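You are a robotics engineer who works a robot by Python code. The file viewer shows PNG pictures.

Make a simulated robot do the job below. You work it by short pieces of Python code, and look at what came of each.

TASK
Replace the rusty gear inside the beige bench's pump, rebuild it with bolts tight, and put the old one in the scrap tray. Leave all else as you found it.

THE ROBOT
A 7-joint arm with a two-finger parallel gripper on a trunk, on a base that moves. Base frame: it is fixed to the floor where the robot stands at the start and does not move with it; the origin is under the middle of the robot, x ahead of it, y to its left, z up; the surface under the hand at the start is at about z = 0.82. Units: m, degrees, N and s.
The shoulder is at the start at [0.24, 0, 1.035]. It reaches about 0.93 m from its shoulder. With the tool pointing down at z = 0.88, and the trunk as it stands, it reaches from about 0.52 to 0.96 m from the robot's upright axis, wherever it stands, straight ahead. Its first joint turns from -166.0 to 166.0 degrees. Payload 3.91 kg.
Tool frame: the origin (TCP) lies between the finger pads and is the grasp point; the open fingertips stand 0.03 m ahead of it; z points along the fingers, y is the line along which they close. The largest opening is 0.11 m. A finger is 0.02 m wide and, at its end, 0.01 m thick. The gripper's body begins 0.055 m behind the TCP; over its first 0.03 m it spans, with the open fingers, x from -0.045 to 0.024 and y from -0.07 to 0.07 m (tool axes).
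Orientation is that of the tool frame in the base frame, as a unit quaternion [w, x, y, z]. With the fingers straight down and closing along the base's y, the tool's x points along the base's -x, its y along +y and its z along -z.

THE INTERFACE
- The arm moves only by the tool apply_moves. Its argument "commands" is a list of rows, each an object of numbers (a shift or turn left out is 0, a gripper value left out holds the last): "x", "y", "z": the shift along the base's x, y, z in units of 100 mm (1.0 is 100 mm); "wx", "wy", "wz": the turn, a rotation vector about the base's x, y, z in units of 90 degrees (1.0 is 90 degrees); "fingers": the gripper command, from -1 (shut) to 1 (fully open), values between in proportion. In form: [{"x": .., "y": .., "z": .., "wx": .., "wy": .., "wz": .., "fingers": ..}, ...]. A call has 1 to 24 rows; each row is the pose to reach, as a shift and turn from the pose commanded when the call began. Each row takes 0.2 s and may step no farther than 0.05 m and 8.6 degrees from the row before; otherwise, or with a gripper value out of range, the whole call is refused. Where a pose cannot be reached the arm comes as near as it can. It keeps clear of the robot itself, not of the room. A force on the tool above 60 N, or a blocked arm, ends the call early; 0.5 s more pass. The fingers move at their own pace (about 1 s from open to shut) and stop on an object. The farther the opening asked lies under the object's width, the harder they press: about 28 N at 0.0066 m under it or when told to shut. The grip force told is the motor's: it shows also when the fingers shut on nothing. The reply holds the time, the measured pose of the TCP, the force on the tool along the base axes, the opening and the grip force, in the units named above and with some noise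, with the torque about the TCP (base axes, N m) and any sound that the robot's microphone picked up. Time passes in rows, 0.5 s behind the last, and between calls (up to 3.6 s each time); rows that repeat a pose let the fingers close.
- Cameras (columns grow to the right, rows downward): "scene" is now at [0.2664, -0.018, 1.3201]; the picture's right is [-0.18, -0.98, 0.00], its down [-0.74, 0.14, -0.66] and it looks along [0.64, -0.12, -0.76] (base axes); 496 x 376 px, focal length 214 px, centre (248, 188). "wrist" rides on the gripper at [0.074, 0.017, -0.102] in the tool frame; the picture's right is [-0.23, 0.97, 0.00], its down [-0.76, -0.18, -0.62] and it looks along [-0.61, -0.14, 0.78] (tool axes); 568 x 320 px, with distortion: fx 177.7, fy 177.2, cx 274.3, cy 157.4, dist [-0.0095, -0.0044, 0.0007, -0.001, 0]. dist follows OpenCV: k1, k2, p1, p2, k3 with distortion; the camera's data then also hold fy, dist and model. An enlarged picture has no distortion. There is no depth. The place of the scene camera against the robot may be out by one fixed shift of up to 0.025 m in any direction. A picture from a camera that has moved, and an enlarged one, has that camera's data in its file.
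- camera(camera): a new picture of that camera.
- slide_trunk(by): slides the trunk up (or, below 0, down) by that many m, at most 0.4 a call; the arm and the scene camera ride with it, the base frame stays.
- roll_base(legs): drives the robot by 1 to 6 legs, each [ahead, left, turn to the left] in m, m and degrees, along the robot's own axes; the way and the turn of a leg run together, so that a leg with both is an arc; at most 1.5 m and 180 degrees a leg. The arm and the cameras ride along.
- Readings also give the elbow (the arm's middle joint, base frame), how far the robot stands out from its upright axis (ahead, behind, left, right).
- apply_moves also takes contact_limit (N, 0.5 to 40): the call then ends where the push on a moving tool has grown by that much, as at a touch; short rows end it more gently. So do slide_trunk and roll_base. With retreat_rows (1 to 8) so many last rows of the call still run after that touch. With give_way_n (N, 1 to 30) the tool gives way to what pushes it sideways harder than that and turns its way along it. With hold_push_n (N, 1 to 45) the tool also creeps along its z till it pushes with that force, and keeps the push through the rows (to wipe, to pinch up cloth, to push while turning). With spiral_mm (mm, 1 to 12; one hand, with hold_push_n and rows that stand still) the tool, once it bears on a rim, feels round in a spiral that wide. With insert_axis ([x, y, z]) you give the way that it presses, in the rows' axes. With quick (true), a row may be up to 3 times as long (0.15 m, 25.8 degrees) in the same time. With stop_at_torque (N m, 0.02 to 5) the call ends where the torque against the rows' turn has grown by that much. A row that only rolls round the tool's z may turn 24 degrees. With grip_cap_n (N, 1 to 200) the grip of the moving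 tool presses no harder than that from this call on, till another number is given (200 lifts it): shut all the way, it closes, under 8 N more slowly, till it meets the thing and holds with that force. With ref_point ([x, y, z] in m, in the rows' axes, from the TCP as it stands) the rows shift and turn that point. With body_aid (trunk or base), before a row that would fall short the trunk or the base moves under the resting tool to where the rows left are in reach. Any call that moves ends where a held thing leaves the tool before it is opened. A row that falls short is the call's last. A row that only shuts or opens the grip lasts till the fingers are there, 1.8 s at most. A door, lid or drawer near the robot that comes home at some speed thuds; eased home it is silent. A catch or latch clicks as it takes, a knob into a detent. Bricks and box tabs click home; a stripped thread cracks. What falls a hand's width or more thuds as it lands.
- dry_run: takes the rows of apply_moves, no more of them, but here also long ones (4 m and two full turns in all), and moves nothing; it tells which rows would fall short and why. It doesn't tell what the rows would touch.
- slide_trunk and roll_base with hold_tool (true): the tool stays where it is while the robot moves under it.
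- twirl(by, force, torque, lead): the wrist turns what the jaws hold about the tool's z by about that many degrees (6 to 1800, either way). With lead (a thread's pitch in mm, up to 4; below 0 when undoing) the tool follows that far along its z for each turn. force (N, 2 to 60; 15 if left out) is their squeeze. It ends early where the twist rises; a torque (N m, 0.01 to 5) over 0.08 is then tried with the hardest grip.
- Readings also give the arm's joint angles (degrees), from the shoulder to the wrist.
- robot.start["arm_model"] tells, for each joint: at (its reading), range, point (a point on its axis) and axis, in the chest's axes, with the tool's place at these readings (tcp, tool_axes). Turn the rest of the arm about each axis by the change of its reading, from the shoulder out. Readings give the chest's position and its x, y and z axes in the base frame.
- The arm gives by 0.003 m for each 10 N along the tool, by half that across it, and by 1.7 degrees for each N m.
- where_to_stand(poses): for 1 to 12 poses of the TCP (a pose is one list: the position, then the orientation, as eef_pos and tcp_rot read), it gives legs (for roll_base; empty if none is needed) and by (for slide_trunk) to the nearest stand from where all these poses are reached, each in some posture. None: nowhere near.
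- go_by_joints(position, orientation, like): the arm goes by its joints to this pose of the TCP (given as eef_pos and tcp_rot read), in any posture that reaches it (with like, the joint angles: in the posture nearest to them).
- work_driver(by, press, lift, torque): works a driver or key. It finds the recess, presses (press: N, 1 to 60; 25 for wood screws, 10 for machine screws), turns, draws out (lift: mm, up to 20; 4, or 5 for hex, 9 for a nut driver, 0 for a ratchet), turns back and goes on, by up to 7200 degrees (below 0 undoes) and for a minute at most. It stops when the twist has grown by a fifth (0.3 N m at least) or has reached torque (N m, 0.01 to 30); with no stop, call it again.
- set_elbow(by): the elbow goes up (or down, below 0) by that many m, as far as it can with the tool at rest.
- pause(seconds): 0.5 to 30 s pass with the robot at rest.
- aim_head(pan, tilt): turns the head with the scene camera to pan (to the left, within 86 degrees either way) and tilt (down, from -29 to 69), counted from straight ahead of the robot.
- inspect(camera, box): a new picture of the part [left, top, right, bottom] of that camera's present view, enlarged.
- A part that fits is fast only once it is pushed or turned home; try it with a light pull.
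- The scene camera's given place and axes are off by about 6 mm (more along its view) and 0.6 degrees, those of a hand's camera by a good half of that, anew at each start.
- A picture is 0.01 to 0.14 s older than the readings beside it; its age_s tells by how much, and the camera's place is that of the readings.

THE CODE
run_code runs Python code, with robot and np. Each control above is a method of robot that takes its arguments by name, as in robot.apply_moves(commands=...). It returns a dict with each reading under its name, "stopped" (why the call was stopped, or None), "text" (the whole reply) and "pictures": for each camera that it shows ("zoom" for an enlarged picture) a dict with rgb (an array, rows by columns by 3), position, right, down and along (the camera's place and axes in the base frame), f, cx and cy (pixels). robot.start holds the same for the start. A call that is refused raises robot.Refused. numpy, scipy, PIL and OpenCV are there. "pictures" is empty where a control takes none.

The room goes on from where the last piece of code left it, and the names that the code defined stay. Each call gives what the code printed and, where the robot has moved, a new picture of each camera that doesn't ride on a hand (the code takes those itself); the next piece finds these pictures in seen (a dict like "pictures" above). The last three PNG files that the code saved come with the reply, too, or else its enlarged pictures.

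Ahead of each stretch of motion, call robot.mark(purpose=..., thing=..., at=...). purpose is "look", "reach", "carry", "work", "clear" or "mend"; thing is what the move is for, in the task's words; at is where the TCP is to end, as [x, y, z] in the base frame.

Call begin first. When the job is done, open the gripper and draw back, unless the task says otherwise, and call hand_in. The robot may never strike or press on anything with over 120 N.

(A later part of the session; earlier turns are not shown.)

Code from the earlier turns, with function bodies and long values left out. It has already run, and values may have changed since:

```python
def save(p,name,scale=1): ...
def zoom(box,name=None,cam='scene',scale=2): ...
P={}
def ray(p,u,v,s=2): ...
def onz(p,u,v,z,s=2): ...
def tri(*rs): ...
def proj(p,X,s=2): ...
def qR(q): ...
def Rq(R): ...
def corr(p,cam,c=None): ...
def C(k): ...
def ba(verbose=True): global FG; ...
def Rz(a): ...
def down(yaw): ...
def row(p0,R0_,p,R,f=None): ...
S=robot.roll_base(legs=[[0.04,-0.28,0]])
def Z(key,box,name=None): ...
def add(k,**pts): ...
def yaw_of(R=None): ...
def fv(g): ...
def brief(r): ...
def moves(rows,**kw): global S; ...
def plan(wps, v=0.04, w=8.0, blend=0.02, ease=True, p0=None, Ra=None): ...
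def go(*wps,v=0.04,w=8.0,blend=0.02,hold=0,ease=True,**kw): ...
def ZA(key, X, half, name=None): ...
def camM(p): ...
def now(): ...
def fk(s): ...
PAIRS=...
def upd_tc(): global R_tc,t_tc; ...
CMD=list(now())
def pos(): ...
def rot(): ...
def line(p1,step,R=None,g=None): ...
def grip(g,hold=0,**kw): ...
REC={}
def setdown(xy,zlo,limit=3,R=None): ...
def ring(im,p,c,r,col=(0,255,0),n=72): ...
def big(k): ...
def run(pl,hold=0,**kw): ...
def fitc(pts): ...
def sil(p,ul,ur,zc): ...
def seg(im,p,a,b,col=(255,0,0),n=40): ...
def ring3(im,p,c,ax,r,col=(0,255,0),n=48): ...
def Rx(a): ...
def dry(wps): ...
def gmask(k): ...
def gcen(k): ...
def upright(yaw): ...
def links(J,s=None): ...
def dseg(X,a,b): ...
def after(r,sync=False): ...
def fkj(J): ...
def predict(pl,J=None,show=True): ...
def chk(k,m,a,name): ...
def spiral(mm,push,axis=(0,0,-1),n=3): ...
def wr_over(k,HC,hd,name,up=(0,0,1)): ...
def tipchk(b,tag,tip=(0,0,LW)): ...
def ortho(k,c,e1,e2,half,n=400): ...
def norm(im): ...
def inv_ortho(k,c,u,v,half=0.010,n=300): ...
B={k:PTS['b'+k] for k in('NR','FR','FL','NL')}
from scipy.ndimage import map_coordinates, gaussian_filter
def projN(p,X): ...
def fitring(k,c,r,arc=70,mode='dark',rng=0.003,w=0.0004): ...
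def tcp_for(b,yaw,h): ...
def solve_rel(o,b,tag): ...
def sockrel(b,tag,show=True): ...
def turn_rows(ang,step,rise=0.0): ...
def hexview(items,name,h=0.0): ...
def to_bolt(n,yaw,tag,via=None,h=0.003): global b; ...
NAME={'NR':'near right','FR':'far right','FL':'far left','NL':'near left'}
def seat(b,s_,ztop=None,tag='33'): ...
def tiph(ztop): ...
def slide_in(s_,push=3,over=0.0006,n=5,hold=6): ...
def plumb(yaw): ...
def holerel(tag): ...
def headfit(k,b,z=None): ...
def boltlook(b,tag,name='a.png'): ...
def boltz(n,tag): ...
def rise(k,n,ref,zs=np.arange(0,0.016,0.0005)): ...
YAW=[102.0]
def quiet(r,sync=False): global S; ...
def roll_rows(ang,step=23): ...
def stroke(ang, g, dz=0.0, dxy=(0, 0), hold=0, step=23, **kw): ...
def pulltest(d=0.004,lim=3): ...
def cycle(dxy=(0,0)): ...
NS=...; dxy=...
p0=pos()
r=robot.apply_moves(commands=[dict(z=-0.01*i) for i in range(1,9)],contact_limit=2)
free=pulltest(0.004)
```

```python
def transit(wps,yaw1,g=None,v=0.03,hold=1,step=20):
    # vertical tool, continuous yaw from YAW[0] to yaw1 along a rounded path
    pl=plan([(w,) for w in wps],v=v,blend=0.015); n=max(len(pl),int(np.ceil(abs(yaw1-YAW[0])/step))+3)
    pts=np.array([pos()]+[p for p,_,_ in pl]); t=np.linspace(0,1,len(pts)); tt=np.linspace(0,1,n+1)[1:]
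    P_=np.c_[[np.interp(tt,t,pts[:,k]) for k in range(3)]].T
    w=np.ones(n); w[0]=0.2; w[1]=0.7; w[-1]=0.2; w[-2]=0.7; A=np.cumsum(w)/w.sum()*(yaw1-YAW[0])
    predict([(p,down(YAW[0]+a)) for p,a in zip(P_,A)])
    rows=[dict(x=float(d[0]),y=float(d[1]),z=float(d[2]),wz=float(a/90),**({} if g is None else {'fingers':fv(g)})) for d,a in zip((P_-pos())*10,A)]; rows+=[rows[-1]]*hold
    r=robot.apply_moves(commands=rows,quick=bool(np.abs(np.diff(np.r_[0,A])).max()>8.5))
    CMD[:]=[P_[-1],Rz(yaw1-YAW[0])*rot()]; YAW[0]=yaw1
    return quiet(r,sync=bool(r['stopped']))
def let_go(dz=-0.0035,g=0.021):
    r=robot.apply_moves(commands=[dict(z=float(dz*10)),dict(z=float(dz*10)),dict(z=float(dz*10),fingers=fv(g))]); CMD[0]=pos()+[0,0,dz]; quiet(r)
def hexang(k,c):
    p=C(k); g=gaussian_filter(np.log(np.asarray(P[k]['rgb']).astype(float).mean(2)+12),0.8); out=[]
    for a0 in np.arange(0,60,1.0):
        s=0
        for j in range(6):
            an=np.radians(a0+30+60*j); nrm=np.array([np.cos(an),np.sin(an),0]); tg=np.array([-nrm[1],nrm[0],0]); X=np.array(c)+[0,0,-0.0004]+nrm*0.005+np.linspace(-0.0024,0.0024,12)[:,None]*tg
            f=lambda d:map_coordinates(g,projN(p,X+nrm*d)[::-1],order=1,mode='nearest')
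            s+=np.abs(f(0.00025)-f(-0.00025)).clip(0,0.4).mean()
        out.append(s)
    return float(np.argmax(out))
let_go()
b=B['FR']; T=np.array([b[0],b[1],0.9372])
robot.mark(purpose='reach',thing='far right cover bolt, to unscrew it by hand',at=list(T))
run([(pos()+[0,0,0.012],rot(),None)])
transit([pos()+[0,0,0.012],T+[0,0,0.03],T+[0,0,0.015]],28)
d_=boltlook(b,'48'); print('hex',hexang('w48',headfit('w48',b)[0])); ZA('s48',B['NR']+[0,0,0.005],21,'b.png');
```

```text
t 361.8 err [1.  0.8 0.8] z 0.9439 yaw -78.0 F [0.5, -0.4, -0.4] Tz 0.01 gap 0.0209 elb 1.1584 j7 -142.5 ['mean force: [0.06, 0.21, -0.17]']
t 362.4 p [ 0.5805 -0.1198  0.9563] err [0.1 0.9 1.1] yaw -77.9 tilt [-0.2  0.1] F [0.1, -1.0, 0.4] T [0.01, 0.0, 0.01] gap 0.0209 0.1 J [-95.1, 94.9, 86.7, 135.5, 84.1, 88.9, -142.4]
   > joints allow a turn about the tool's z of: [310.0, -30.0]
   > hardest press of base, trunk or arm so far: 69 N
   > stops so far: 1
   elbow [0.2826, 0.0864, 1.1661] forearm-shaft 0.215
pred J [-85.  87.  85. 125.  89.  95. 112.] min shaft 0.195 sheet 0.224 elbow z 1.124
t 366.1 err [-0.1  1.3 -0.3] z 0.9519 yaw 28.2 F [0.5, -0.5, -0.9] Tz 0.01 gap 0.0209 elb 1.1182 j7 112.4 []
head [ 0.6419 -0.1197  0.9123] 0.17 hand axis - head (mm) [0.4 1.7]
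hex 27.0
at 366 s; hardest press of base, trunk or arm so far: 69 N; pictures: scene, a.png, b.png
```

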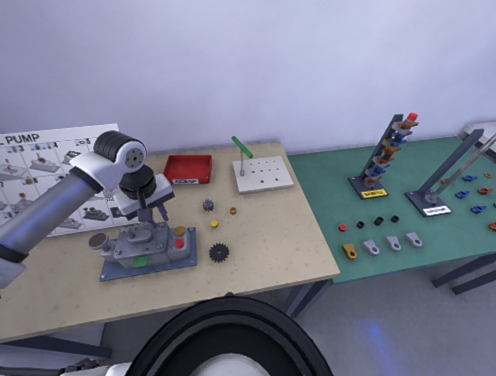

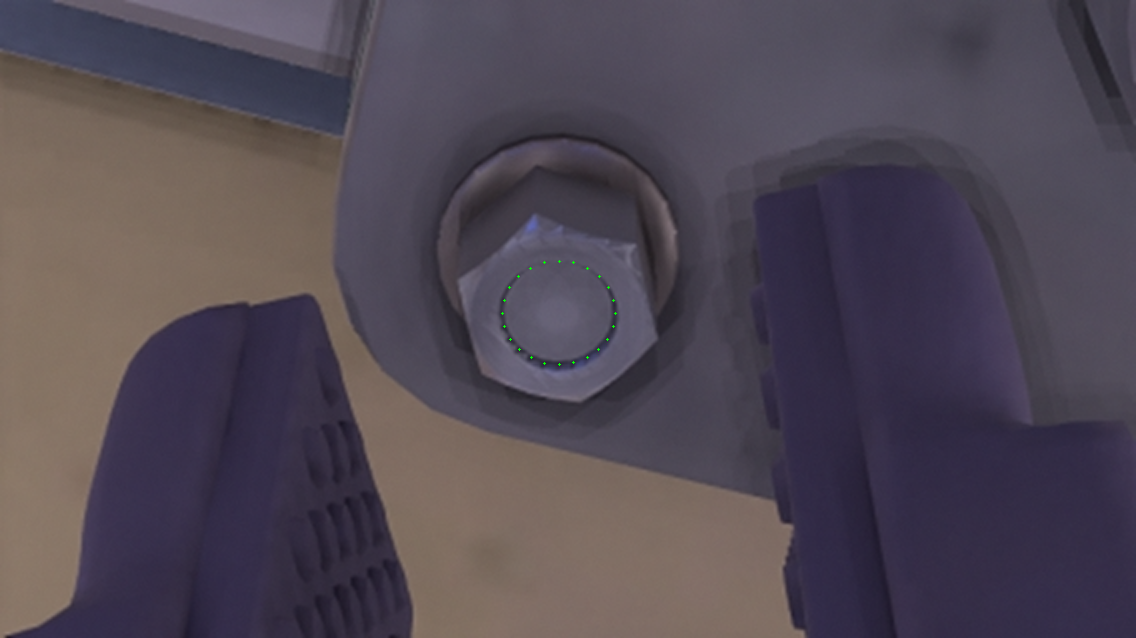

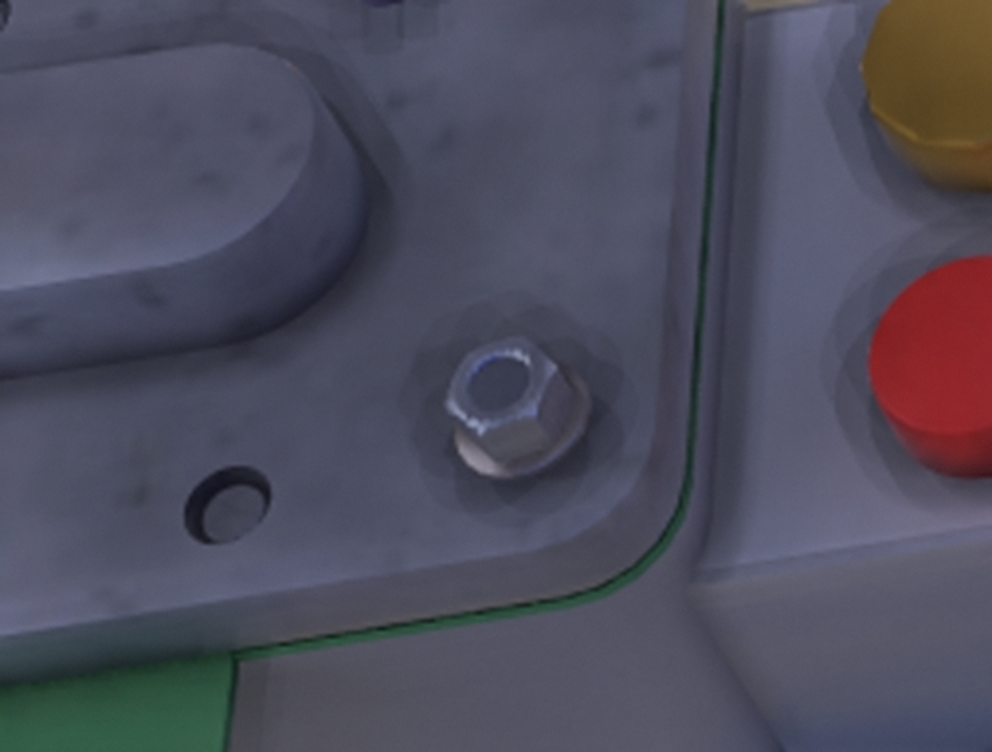

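```python
def fdxy():
    F=np.array(S.get('mean force',S['force'])[:2]); return tuple(np.clip(F*0.00012,-0.0006,0.0006)) if np.linalg.norm(F)>2 else (0,0)
def unscrew(n,d_,hx):
    b=B[n]; y=hx+60*round((YAW[0]-hx)/60)
    robot.mark(purpose='work',thing='%s cover bolt: unscrew'%NAME[n],at=[b[0],b[1],0.942])
    e=now()[0]-pos(); T=np.array([pos()[0]-0.7*d_[0],pos()[1]-0.7*d_[1],0.9374])
    p0,Ra=pos(),rot(); pl=line(T,0.005,down(y)); r=robot.apply_moves(commands=[row(p0,Ra,p,R) for p,R,_ in pl]); CMD[:]=[T,down(y)]; YAW[0]=y; quiet(r)
    tot=0
    for i in range(9):
        if i: stroke(-300,0.019,dxy=fdxy())
        a=282-YAW[0]; r=stroke(a,0.003,dz=a/360*0.001); tot+=a
        if r['stopped']: return False
        if tot>1700 and pulltest(): print('free after',tot); return True
    return False
ok=unscrew('FR',d_,27)
if ok:
    let_go()
    b=B['FL']; T=np.array([b[0],b[1],0.9372])
    robot.mark(purpose='reach',thing='far left cover bolt, to unscrew it by hand',at=list(T))
    run([(pos()+[0,0,0.012],rot(),None)])
    transit([pos()+[0.004,0,0.014],[0.657,-0.056,0.975],T+[0.002,0,0.03],T+[0,0,0.015]],33)
    d_=boltlook(b,'49'); hx=hexang('w49',headfit('w49',b)[0]); print('hex',hx); ZA('s49',B['FR']+[-0.03,0,0.005],30,'b.png')
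```

```text
t 367.1 err [ 0.   1.4 -2.3] z 0.9351 yaw 27.4 F [-0.8, 0.2, -0.2] Tz 0.0 gap 0.0209 elb 1.1091 j7 113.1 []
t 370.9 err [-0.3  2.1 -2. ] z 0.9361 yaw -77.7 F [-0.2, 3.1, -3.9] Tz -0.03 gap 0.0092 elb 1.0963 j7 -141.8 []
t 375.1 err [ 0.2  0.5 -1.3] z 0.9369 yaw -17.9 F [1.0, 0.3, -0.4] Tz 0.01 gap 0.0189 elb 1.1076 j7 158.2 []
t 379.2 err [ 1.8 -0.  -1.5] z 0.9375 yaw -77.5 F [-1.7, -0.1, 0.7] Tz -0.03 gap 0.0091 elb 1.1018 j7 -142.1 []
t 383.2 err [-0.3  0.7 -1.6] z 0.9373 yaw -17.9 F [-0.8, 0.8, 0.3] Tz 0.05 gap 0.0192 elb 1.1079 j7 158.3 []
t 387.3 err [ 0.1 -0.1 -1.2] z 0.9386 yaw -78.0 F [0.0, -0.3, -1.0] Tz -0.04 gap 0.0091 elb 1.1009 j7 -141.8 []
t 391.2 err [ 1.9  1.6 -0.7] z 0.9390 yaw -17.9 F [0.6, -0.3, -0.7] Tz 0.02 gap 0.019 elb 1.114 j7 158.3 []
t 395.3 err [-0.8  0.6 -0.3] z 0.9403 yaw -77.7 F [-0.7, -2.8, 0.9] Tz -0.07 gap 0.009 elb 1.107 j7 -142.0 []
t 399.4 err [ 0.4  0.1 -1. ] z 0.9396 yaw -18.2 F [-0.3, -0.4, -0.5] Tz 0.01 gap 0.0189 elb 1.1161 j7 158.5 []
t 403.5 err [ 0.2  0.6 -1.1] z 0.9403 yaw -78.0 F [-0.3, -0.7, -0.4] Tz -0.03 gap 0.0093 elb 1.1103 j7 -141.8 []
t 407.5 err [-0.5  0.5 -0. ] z 0.9414 yaw -18.1 F [-0.2, 1.0, 0.0] Tz -0.04 gap 0.0191 elb 1.1161 j7 158.3 []
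t 411.7 err [ 0.1  0.6 -1.7] z 0.9406 yaw -77.8 F [0.0, 1.0, -0.2] Tz 0.02 gap 0.0093 elb 1.115 j7 -141.9 []
t 413.0 err [ 0.1  1.2 -0.1] z 0.9462 yaw -77.8 F [0.1, 0.1, -0.7] Tz -0.04 gap 0.0093 elb 1.1157 j7 -141.9 []
free after 1755
t 414.1 err [0.  0.6 0.3] z 0.9431 yaw -77.8 F [-0.1, 0.4, -0.2] Tz 0.01 gap 0.0209 elb 1.1171 j7 -141.9 ['mean force: [0.04, -0.18, -0.56]']
t 414.8 p [ 0.6421 -0.1203  0.9527] err [ 0.2  0.1 -2.1] yaw -77.8 tilt [ 0.2 -0. ] F [-0.1, 1.1, -0.5] T [0.01, 0.0, 0.03] gap 0.0209 0.0 J [-85.5, 87.4, 84.1, 125.4, 88.8, 96.2, -141.9]
   > joints allow a turn about the tool's z of: [310.0, -30.0]
   > hardest press of base, trunk or arm so far: 69 N
   > stops so far: 1
   elbow [0.3431, 0.0827, 1.1214] forearm-shaft 0.196
pred J [-92.  85.  84. 116.  92.  98. 124.] min shaft 0.201 sheet 0.207 elbow z 1.111
t 418.6 err [ 1.   1.3 -1.3] z 0.9509 yaw 33.1 F [0.0, -0.9, -0.8] Tz 0.02 gap 0.0209 elb 1.1105 j7 123.9 []
head [ 0.6431 -0.0219  0.9122] 0.16 hand axis - head (mm) [0.5 2. ]
hex 34.0
at 419 s; hardest press of base, trunk or arm so far: 69 N; pictures: scene, a.png, b.png
```

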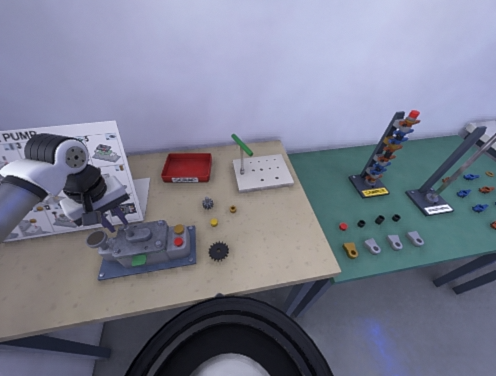

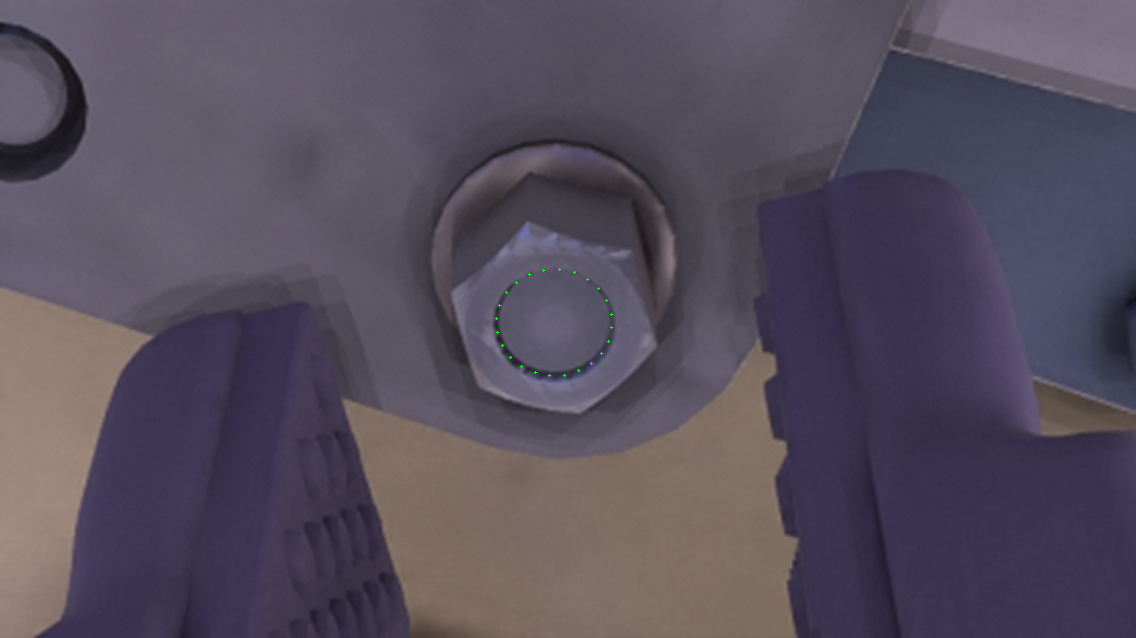

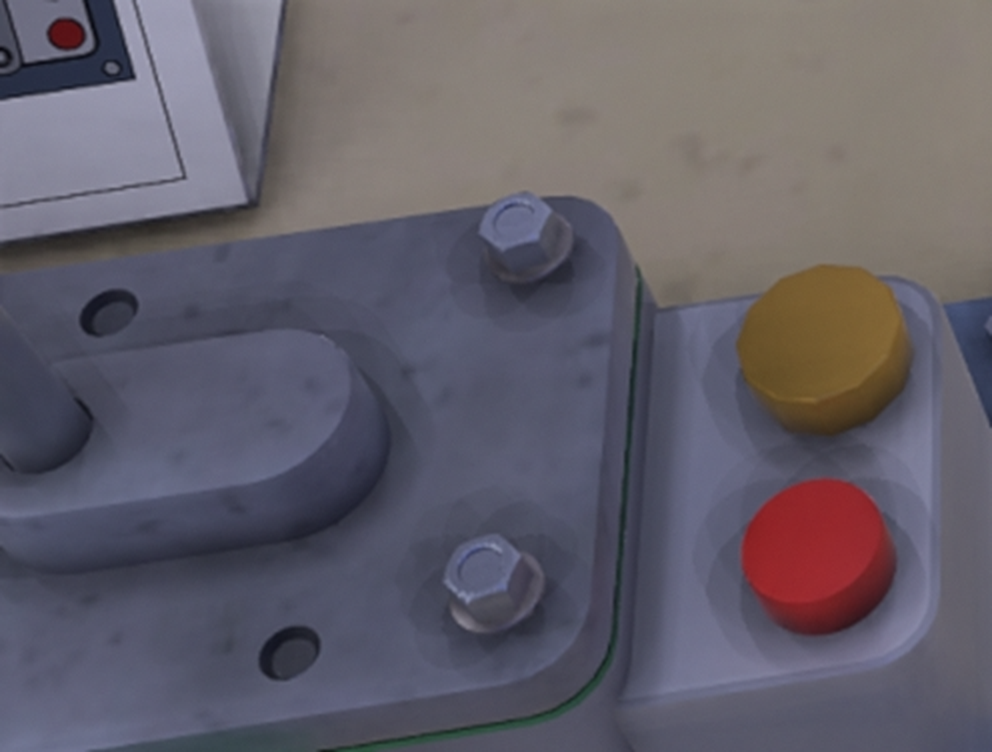

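```python
CMD[0]=CMD[0]+[0,0,-0.001]
ok=unscrew('FL',d_,hx)
if ok:
    let_go()
    b=B['NL']; T=np.array([b[0],b[1],0.9372])
    robot.mark(purpose='reach',thing='near left cover bolt, to unscrew it by hand',at=list(T))
    run([(pos()+[0,0,0.015],rot(),None)])
    transit([pos()+[0,0,0.04],[T[0],T[1],0.998],T+[0,0,0.015]],33)
    d_=boltlook(b,'50'); hx=hexang('w50',headfit('w50',b)[0]); print('hex',hx)
```

```text
t 419.5 err [0.1 2.8 0.4] z 0.9378 yaw 33.9 F [0.0, 0.9, -0.5] Tz 0.01 gap 0.0209 elb 1.1036 j7 123.0 []
t 423.4 err [0.7 1.3 0.8] z 0.9389 yaw -77.7 F [-0.2, 0.4, -0.5] Tz -0.02 gap 0.0092 elb 1.1059 j7 -125.5 []
t 427.2 err [ 0.2 -0.2 -0.6] z 0.9375 yaw -16.1 F [0.0, -0.6, 0.0] Tz 0.03 gap 0.0194 elb 1.1183 j7 172.9 []
t 431.3 err [ 1.4  0.3 -0.1] z 0.9388 yaw -75.8 F [0.0, -2.0, -0.5] Tz 0.03 gap 0.0093 elb 1.1309 j7 -127.4 []
t 435.0 err [1.  1.8 2.3] z 0.9412 yaw -15.8 F [0.5, 0.7, 0.4] Tz -0.02 gap 0.0191 elb 1.1198 j7 172.7 []
t 439.1 err [0.2 1.2 1.6] z 0.9413 yaw -75.7 F [-2.8, 1.5, 0.1] Tz -0.03 gap 0.0092 elb 1.1352 j7 -127.5 []
t 442.9 err [ 0.2 -0.2 -0.1] z 0.9397 yaw -15.9 F [-0.1, -0.8, 0.1] Tz 0.01 gap 0.0191 elb 1.129 j7 172.8 []
t 447.0 err [0.5 0.9 0.1] z 0.9407 yaw -75.7 F [-0.5, -0.9, -1.1] Tz 0.01 gap 0.0091 elb 1.1301 j7 -127.4 []
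t 450.9 err [0.1 1.  0.4] z 0.9409 yaw -15.8 F [-0.5, -0.2, -0.8] Tz 0.0 gap 0.0191 elb 1.1343 j7 172.6 []
t 455.0 err [ 1.5 -0.5 -0.7] z 0.9407 yaw -75.4 F [-0.7, 0.2, -0.5] Tz 0.0 gap 0.0092 elb 1.1286 j7 -127.8 []
t 459.0 err [-0.5  2.4  0.8] z 0.9422 yaw -15.9 F [-0.5, 0.4, 0.7] Tz 0.01 gap 0.0191 elb 1.1253 j7 172.8 []
t 463.2 err [0.6 1.6 0.1] z 0.9424 yaw -75.5 F [-1.4, -0.2, 0.5] Tz 0.0 gap 0.0094 elb 1.1294 j7 -127.6 []
t 464.6 err [1.1 1.4 0.1] z 0.9464 yaw -75.8 F [-1.5, -0.9, 0.4] Tz -0.02 gap 0.0094 elb 1.129 j7 -127.4 []
free after 1748.0
t 465.7 err [1.3 1.2 0.2] z 0.9429 yaw -75.8 F [-0.6, -0.1, 0.1] Tz -0.01 gap 0.0209 elb 1.1306 j7 -127.4 ['mean force: [-1.13, 0.31, -0.26]']
t 466.3 p [ 0.6419 -0.0213  0.9587] err [-0.1  1.2  1. ] yaw -75.7 tilt [0.1 0.1] F [-0.2, 0.2, 0.1] T [0.02, -0.05, 0.01] gap 0.0209 0.0 J [-92.8, 91.0, 85.1, 116.0, 87.0, 94.0, -127.4]
   > joints allow a turn about the tool's z of: [300.0, -40.0]
   > hardest press of base, trunk or arm so far: 69 N
   > stops so far: 1
   elbow [0.296, 0.0876, 1.1385] forearm-shaft 0.208
pred J [-102.   83.   83.  125.   92.   99.  124.] min shaft 0.205 sheet 0.214 elbow z 1.100
t 469.9 err [-0.2  2.  -0.4] z 0.9518 yaw 35.3 F [0.6, -0.8, 0.6] Tz 0.0 gap 0.0209 elb 1.1156 j7 122.1 []
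head [ 0.5791 -0.0213  0.9123] 0.08 hand axis - head (mm) [1.2 2.2]
hex 32.0
at 470 s; hardest press of base, trunk or arm so far: 69 N; pictures: scene, a.png
```

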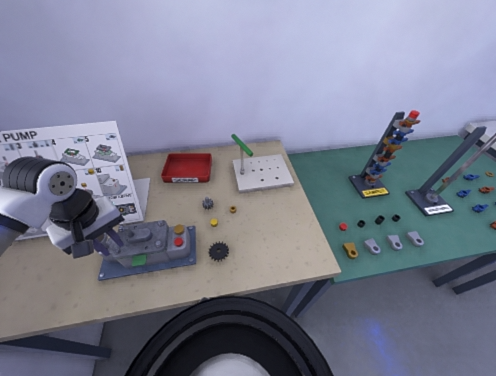

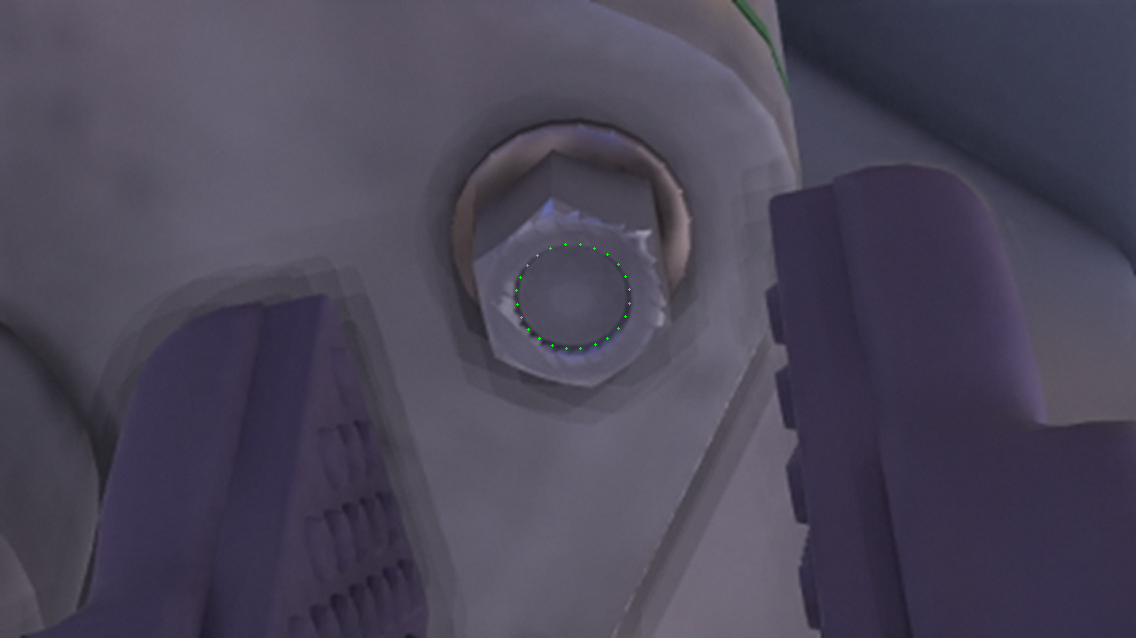

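```python
YAW[0]=35.2; CMD[1]=down(35.2); CMD[0]=CMD[0]+[0.0003,0.001,0]
def unscrew(n,d_,hx,end=290):
    b=B[n]; y=hx+60*round((YAW[0]-hx)/60)
    robot.mark(purpose='work',thing='%s cover bolt: unscrew'%NAME[n],at=[b[0],b[1],0.942])
    T=np.array([pos()[0]-0.7*d_[0],pos()[1]-0.7*d_[1],0.9374])
    p0,Ra=pos(),rot(); pl=line(T,0.005,down(y)); r=robot.apply_moves(commands=[row(p0,Ra,p,R) for p,R,_ in pl]); CMD[:]=[T,down(y)]; YAW[0]=y; quiet(r)
    tot=0
    for i in range(9):
        if i: stroke(-300,0.019,dxy=fdxy())
        a=end-YAW[0]; r=stroke(a,0.003,dz=a/360*0.001); tot+=a
        if r['stopped']: return False
        if tot>1700 and pulltest(): print('free after',tot); return True
    return False
ok=unscrew('NL',d_,32)
if ok:
    let_go()
    BC=np.array([0.6113,-0.0715,0.9365])
    robot.mark(purpose='reach',thing='pump cover, by its boss',at=list(BC))
    run([(pos()+[0,0,0.015],rot(),None)])
    transit([pos()+[0,0,0.045],[BC[0],BC[1]-0.003,1.005],[BC[0],BC[1],0.992]],90,g=0.042)
    Z('w51',[180,20,380,170],'a.png'); ZA('s51',[0.611,-0.07,0.91],45,'b.png')
```

```text
t 470.9 err [1.1 1.5 0.8] z 0.9382 yaw 32.3 F [0.8, -0.8, 0.5] Tz -0.01 gap 0.0209 elb 1.1068 j7 125.2 []
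t 474.8 err [ 0.7  0.  -0.5] z 0.9376 yaw -69.6 F [-0.8, -0.8, 0.4] Tz -0.01 gap 0.0089 elb 1.1068 j7 -133.1 []
t 478.7 err [ 0.9  1.4 -1.2] z 0.9370 yaw -10.0 F [1.1, -1.0, 0.1] Tz 0.02 gap 0.0192 elb 1.1068 j7 167.4 []
t 482.9 err [ 0.2 -0.3 -0.8] z 0.9381 yaw -69.6 F [-1.8, -2.6, -1.3] Tz 0.0 gap 0.0091 elb 1.1416 j7 -132.7 []
t 486.9 err [-0.   0.7 -0.2] z 0.9388 yaw -10.1 F [-0.1, 0.1, 0.9] Tz 0.0 gap 0.0192 elb 1.1119 j7 167.3 []
t 491.1 err [1.  0.9 0.5] z 0.9403 yaw -69.4 F [0.6, 2.9, 0.5] Tz -0.02 gap 0.0094 elb 1.1334 j7 -133.3 []
t 495.1 err [ 0.7 -0.7 -0. ] z 0.9398 yaw -10.1 F [0.6, -0.1, 0.1] Tz 0.01 gap 0.0195 elb 1.1133 j7 167.1 []
t 499.2 err [ 0.2 -0.3 -0.4] z 0.9402 yaw -69.8 F [0.7, 0.1, 3.0] Tz -0.01 gap 0.009 elb 1.1643 j7 -132.5 []
t 503.1 err [0.1 1.3 0.2] z 0.9408 yaw -9.9 F [0.3, -0.8, -0.5] Tz -0.02 gap 0.0192 elb 1.1165 j7 167.1 []
t 507.6 err [-0.1 -1.   0.1] z 0.9415 yaw -69.7 F [-1.1, 0.5, 0.2] Tz 0.0 gap 0.0092 elb 1.1698 j7 -132.4 []
t 511.3 err [ 0.3 -0.1 -0.8] z 0.9407 yaw -9.9 F [0.1, 0.3, 0.5] Tz -0.01 gap 0.0194 elb 1.1174 j7 167.1 []
t 515.4 err [-0.7 -0.3 -0.7] z 0.9416 yaw -69.7 F [0.4, -0.5, 0.6] Tz 0.01 gap 0.0092 elb 1.1701 j7 -132.4 []
t 516.5 err [0.4 1.3 0.9] z 0.9472 yaw -69.8 F [-0.6, 0.3, -0.3] Tz 0.0 gap 0.0092 elb 1.1747 j7 -132.1 []
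free after 1758
t 517.4 err [-0.1  0.3 -0.1] z 0.9427 yaw -69.9 F [-0.5, 0.4, 0.5] Tz 0.01 gap 0.0213 elb 1.1737 j7 -132.2 ['mean force: [-0.11, 0.06, 0.08]']
t 518.0 p [ 0.5801 -0.0202  0.9566] err [ 0.2  1.3 -1.1] yaw -69.8 tilt [-0.  -0.2] F [-0.6, 0.0, -0.2] T [-0.05, 0.03, 0.03] gap 0.0213 0.0 J [-103.4, 98.4, 88.3, 125.4, 82.0, 86.4, -132.0]
   > joints allow a turn about the tool's z of: [300.0, -40.0]
   > hardest press of base, trunk or arm so far: 69 N
   > stops so far: 1
   elbow [0.2331, 0.0828, 1.1795] forearm-shaft 0.211
pred J [-94.  89.  80. 126.  84.  99.  58.] min shaft 0.217 sheet 0.255 elbow z 1.140
t 521.0 err [-0.3  0.2  0.1] z 0.9921 yaw 90.1 F [-0.6, 0.4, 0.2] Tz 0.01 gap 0.042 elb 1.1441 j7 57.9 []
at 521 s; hardest press of base, trunk or arm so far: 69 N; pictures: scene, a.png, b.png
```

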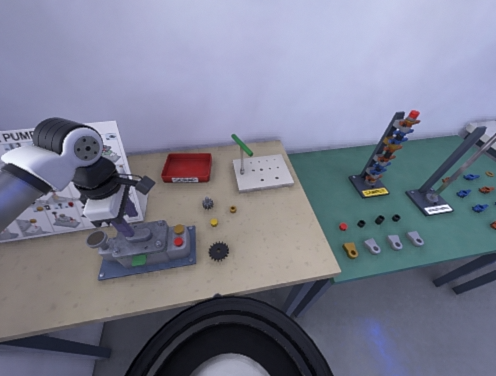

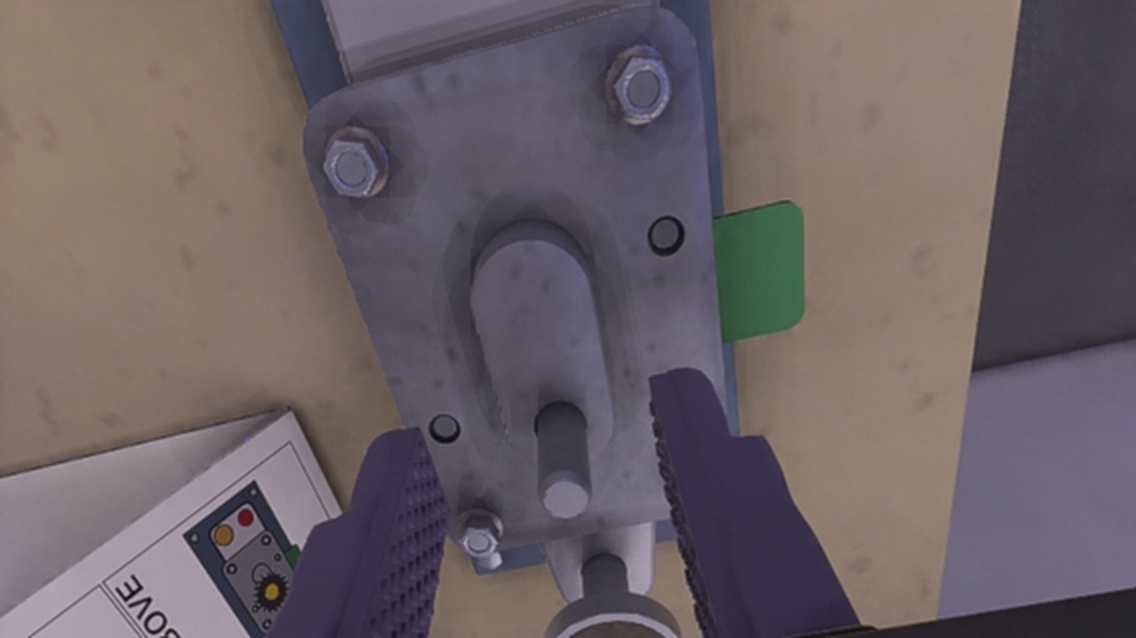

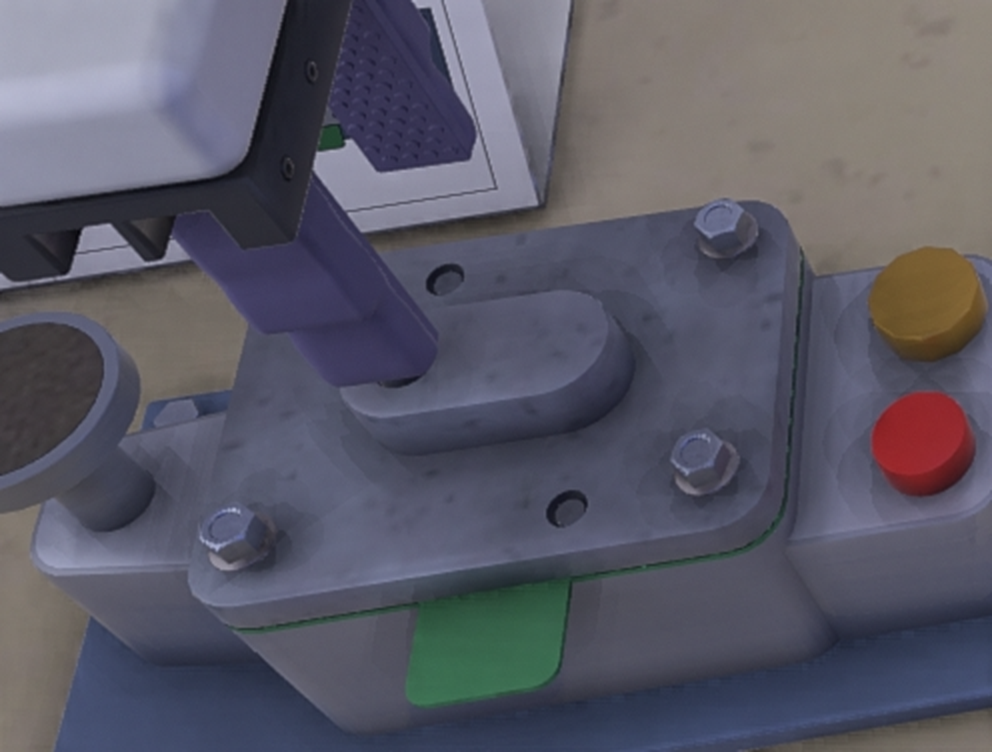

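```python
def after(r,sync=False):
    global S
    S=r; pc=robot.camera(camera='wrist')['pictures']['wrist']
    PAIRS.append((np.array(r['eef_pos']),qR(r['tcp_rot']),np.array(pc['position']),camM(pc))); upd_tc()
    p,R=now()
    if sync: CMD[:]=[p,R]
    print('t',r['clock'],'p',p,'err',((p-CMD[0])*1e3).round(1),'yaw %.1f'%yaw_of(R),'tilt',np.degrees(R.apply([0,0,1])[:2]).round(1),'F',r['force'],'T',r['ft_torque'],'gap',r['finger_gap'],r['finger_force'],'elbow',r['elbow'],'j7',r['joint angles'][6])
    known=('clock','eef_pos','tcp_rot','force:','ft_torque','finger_','joint angles','elbow','trunk travel','robot x','stands out','chest','head pan','joints allow','hardest press of base, trunk or arm so far: 69','stops so far: 1')
    for l in r['text'].split('\n'):
        if not l.startswith(known): print('   >',l[:110])
    return r
BC=np.array([0.6113,-0.0708,0.9364])
go((BC,down(90)),v=0.02)
grip(0,hold=2)
REC['cov_from']=(now(),pos().copy()); Z('w52',[180,20,380,170])
robot.mark(purpose='work',thing='pump cover: lift off',at=list(BC+[0,0,0.078]))
run(line(BC+[0,0,0.022],0.003),hold=2,contact_limit=16)
Z('w53',[180,20,380,170],'a.png'); ZA('s53',[0.611,-0.07,0.91],45,'b.png');
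```

```text
t 522.3 p [ 0.6111 -0.0699  0.9365] err [-0.2  0.9  0.1] yaw 90.2 tilt [ 0. -0.] F [-0.3, 0.3, -0.6] T [0.03, -0.06, 0.0] gap 0.042 0.1 elbow [0.2872, 0.0922, 1.115] j7 58.0
t 523.5 p [ 0.611  -0.0715  0.9371] err [-0.3 -0.7  0.7] yaw 90.5 tilt [0.  0.1] F [-1.3, 0.8, -0.8] T [0.02, 0.02, 0.14] gap 0.0263 27.9 elbow [0.2872, 0.0922, 1.115] j7 57.7
   > mean force: [-0.43, 0.26, 0.06]
t 525.1 p [ 0.6105 -0.0712  0.9407] err [-0.8 -0.4  0. ] yaw 90.3 tilt [ 0. -0.] F [-0.2, -0.4, -4.6] T [-0.05, 0.03, 0.03] gap 0.0263 28.2 elbow [0.2844, 0.0874, 1.12] j7 57.9
   > stopped in row 5: the force on the tool changed by as much as was asked; the commanded pose now lies on the ro
at 525 s; hardest press of base, trunk or arm so far: 69 N; pictures: scene, a.png, b.png
```

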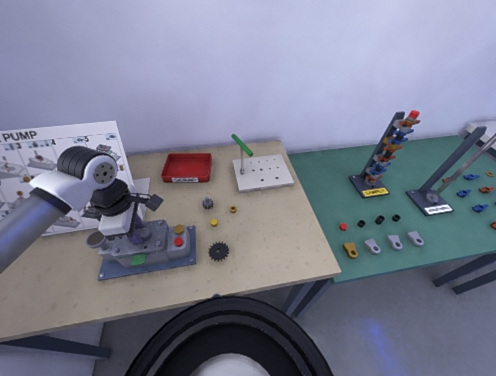

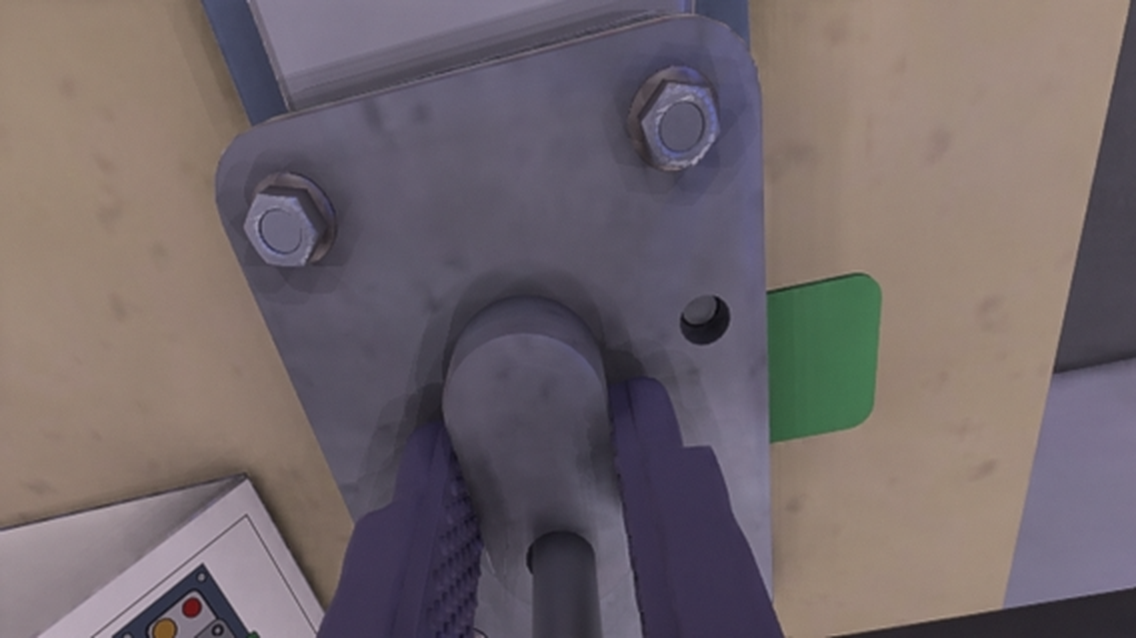

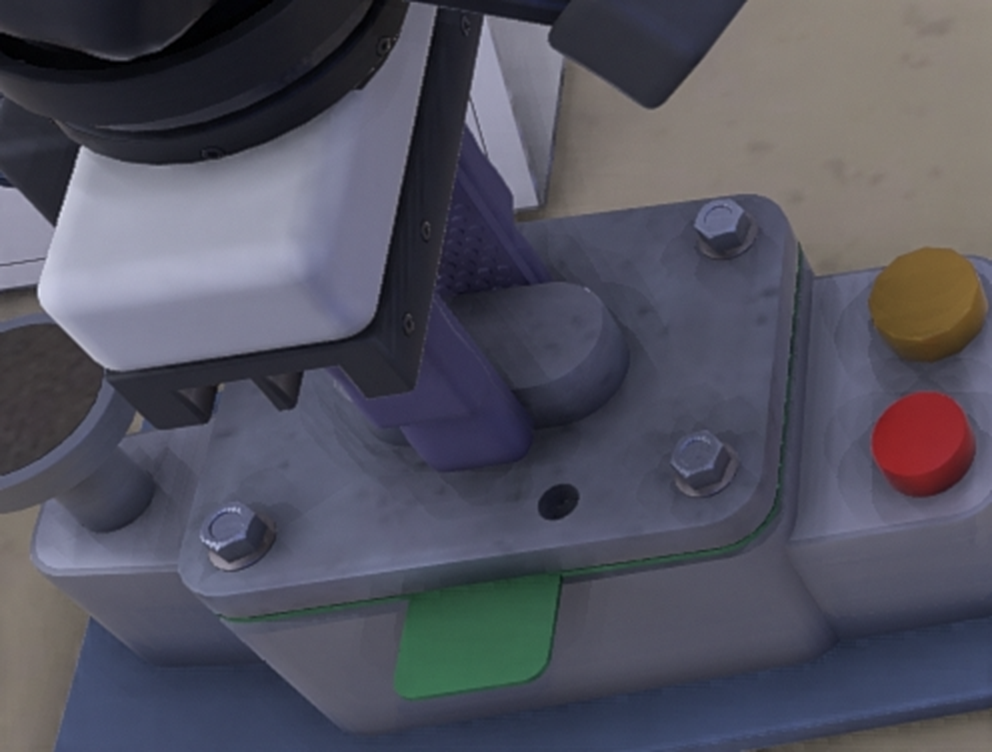

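```python
robot.mark(purpose='mend',thing='pump cover: find which bolt still holds',at=list(pos()+[0,0,0.003]))
print(S['force'],S['ft_torque'])
run(line(pos()+[0,0,0.003],0.0015),hold=3)
print(S['text'])
Z('w54',[180,20,380,170],'a.png'); ZA('s54',[0.611,-0.07,0.91],45,'b.png');
```

```text
[-0.2, -0.4, -4.6] [-0.05, 0.03, 0.03]
t 526.2 p [ 0.6113 -0.0709  0.9416] err [-0.  -0.1 -2. ] yaw 90.2 tilt [-0.3 -0.1] F [-0.9, -2.7, -6.7] T [-0.01, 0.08, 0.08] gap 0.0263 28.0 elbow [0.2866, 0.0876, 1.1193] j7 58.0
   > mean force: [-0.48, -2.64, -7.27]
clock: 526.2
eef_pos: [0.611, -0.0717, 0.9408]
tcp_rot: [0.001, 0.708, -0.706, -0.001]
force: [-0.9, -2.7, -6.7]
mean force: [-0.48, -2.64, -7.27]
ft_torque: [-0.01, 0.08, 0.08]
finger_gap: 0.0263
finger_force: 28.0
joint angles: [-94.4, 88.5, 85.9, 126.3, 88.7, 94.3, 58.0]
elbow: [0.2866, 0.0876, 1.1193]
joints allow a turn about the tool's z of: [110.0, -230.0]
trunk travel left (down, up): [-0.641, 0.042]
robot x, y, heading: [0.0397, -0.2731, 0.0]
stands out: [0.627, 0.34, 0.427, 0.34]
chest position: [0.1799, -0.2747, 1.1261]
chest axes: [[1.0, 0.0012, -0.0004], [-0.0012, 1.0, 0.0], [0.0004, 0.0, 1.0]]
head pan, tilt: [-10.6, 49.0]
hardest press of base, trunk or arm so far: 69 N
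stops so far: 1
at 526 s; hardest press of base, trunk or arm so far: 69 N; pictures: scene, a.png, b.png
```

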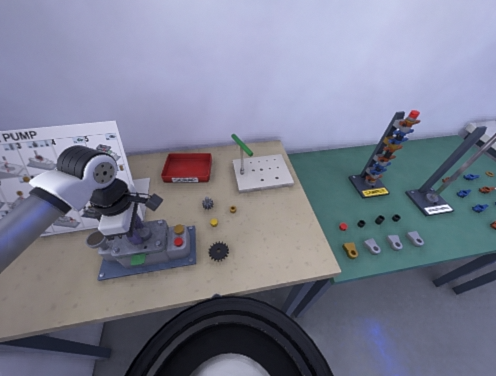

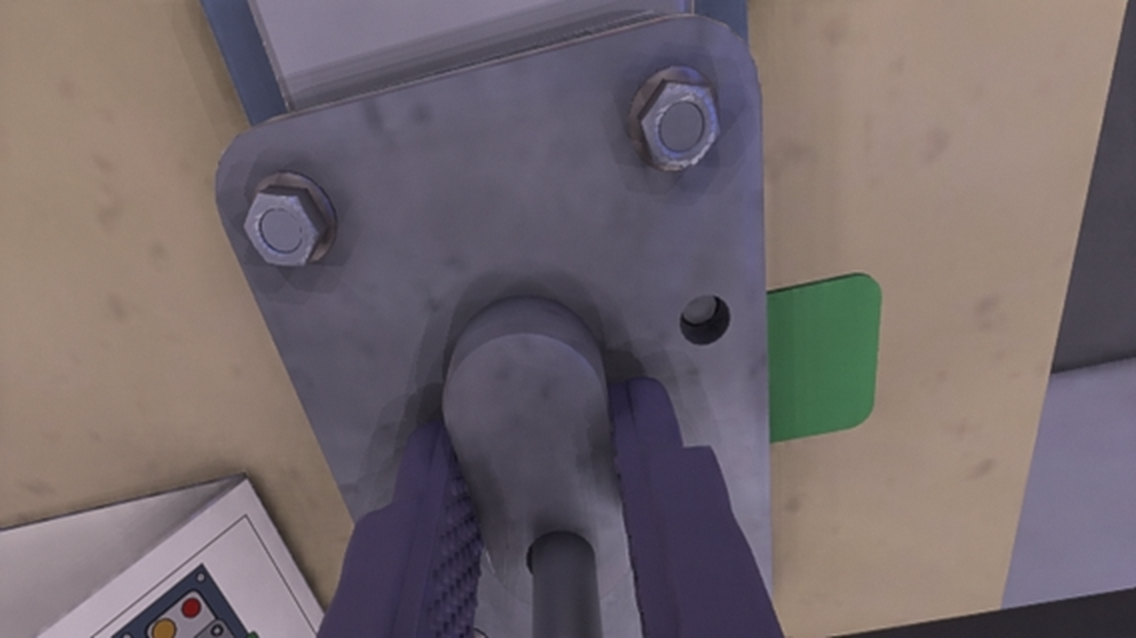

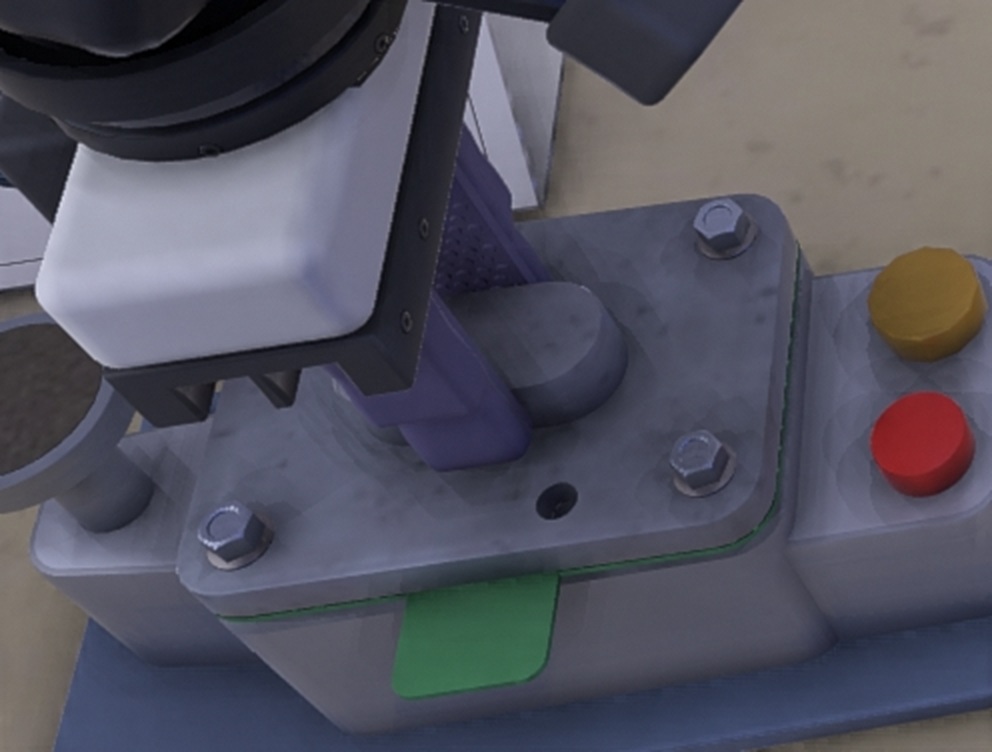

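```python
robot.mark(purpose='mend',thing='pump cover: set it back down, as the bolts still hold it',at=list(BC))
run(line(BC+[0,0,-0.002],0.002),contact_limit=14)
grip(0.04)
b=B['NR']; T=np.array([b[0],b[1],0.9415])
robot.mark(purpose='reach',thing='near right cover bolt, to take it out',at=list(T))
YAW[0]=90; CMD[1]=down(90)
run([(pos()+[0,-0.003,0.025],rot(),None)])
transit([pos()+[0,-0.025,0.004],T+[0,0,0.028],T+[0,0,0.015]],-18,g=0.022)
bb=b+[0,0,0.0043]
d_=boltlook(bb,'55'); hx=hexang('w55',headfit('w55',bb)[0]); print('hex',hx); ZA('s55',[0.611,-0.07,0.91],45,'b.png');
```

```text
t 527.4 p [ 0.61   -0.0708  0.936 ] err [-1.3  0.   1.6] yaw 90.4 tilt [-0.  -0.2] F [-0.4, -3.7, 2.7] T [-0.08, 0.12, 0.16] gap 0.0263 27.9 elbow [0.2868, 0.0886, 1.1149] j7 57.9
t 528.6 p [ 0.61   -0.0708  0.9359] err [-1.3 -0.   1.5] yaw 90.5 tilt [-0.  -0.1] F [0.2, 0.1, -0.5] T [-0.03, 0.0, 0.03] gap 0.0397 0.0 elbow [0.2868, 0.0886, 1.1149] j7 57.8
   > mean force: [-0.2, -0.49, -0.29]
t 529.3 p [ 0.6117 -0.0746  0.9595] err [ 0.4 -0.8  0.1] yaw 90.0 tilt [ 0.  -0.2] F [-0.4, -0.7, 0.0] T [0.0, 0.0, -0.01] gap 0.0397 0.1 elbow [0.2902, 0.0896, 1.1282] j7 57.5
pred J [-94.  87.  84. 135.  88.  97. 157.] min shaft 0.208 sheet 0.245 elbow z 1.119
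t 531.5 err [0.6 0.3 0.7] z 0.9572 yaw -18.1 F [-0.1, 0.6, -0.9] Tz 0.0 gap 0.0218 elb 1.1068 j7 157.1 []
head [ 0.5809 -0.1195  0.9166] 0.15 hand axis - head (mm) [0.5 0.4]
hex 42.0
at 532 s; hardest press of base, trunk or arm so far: 69 N; pictures: scene, a.png, b.png
```

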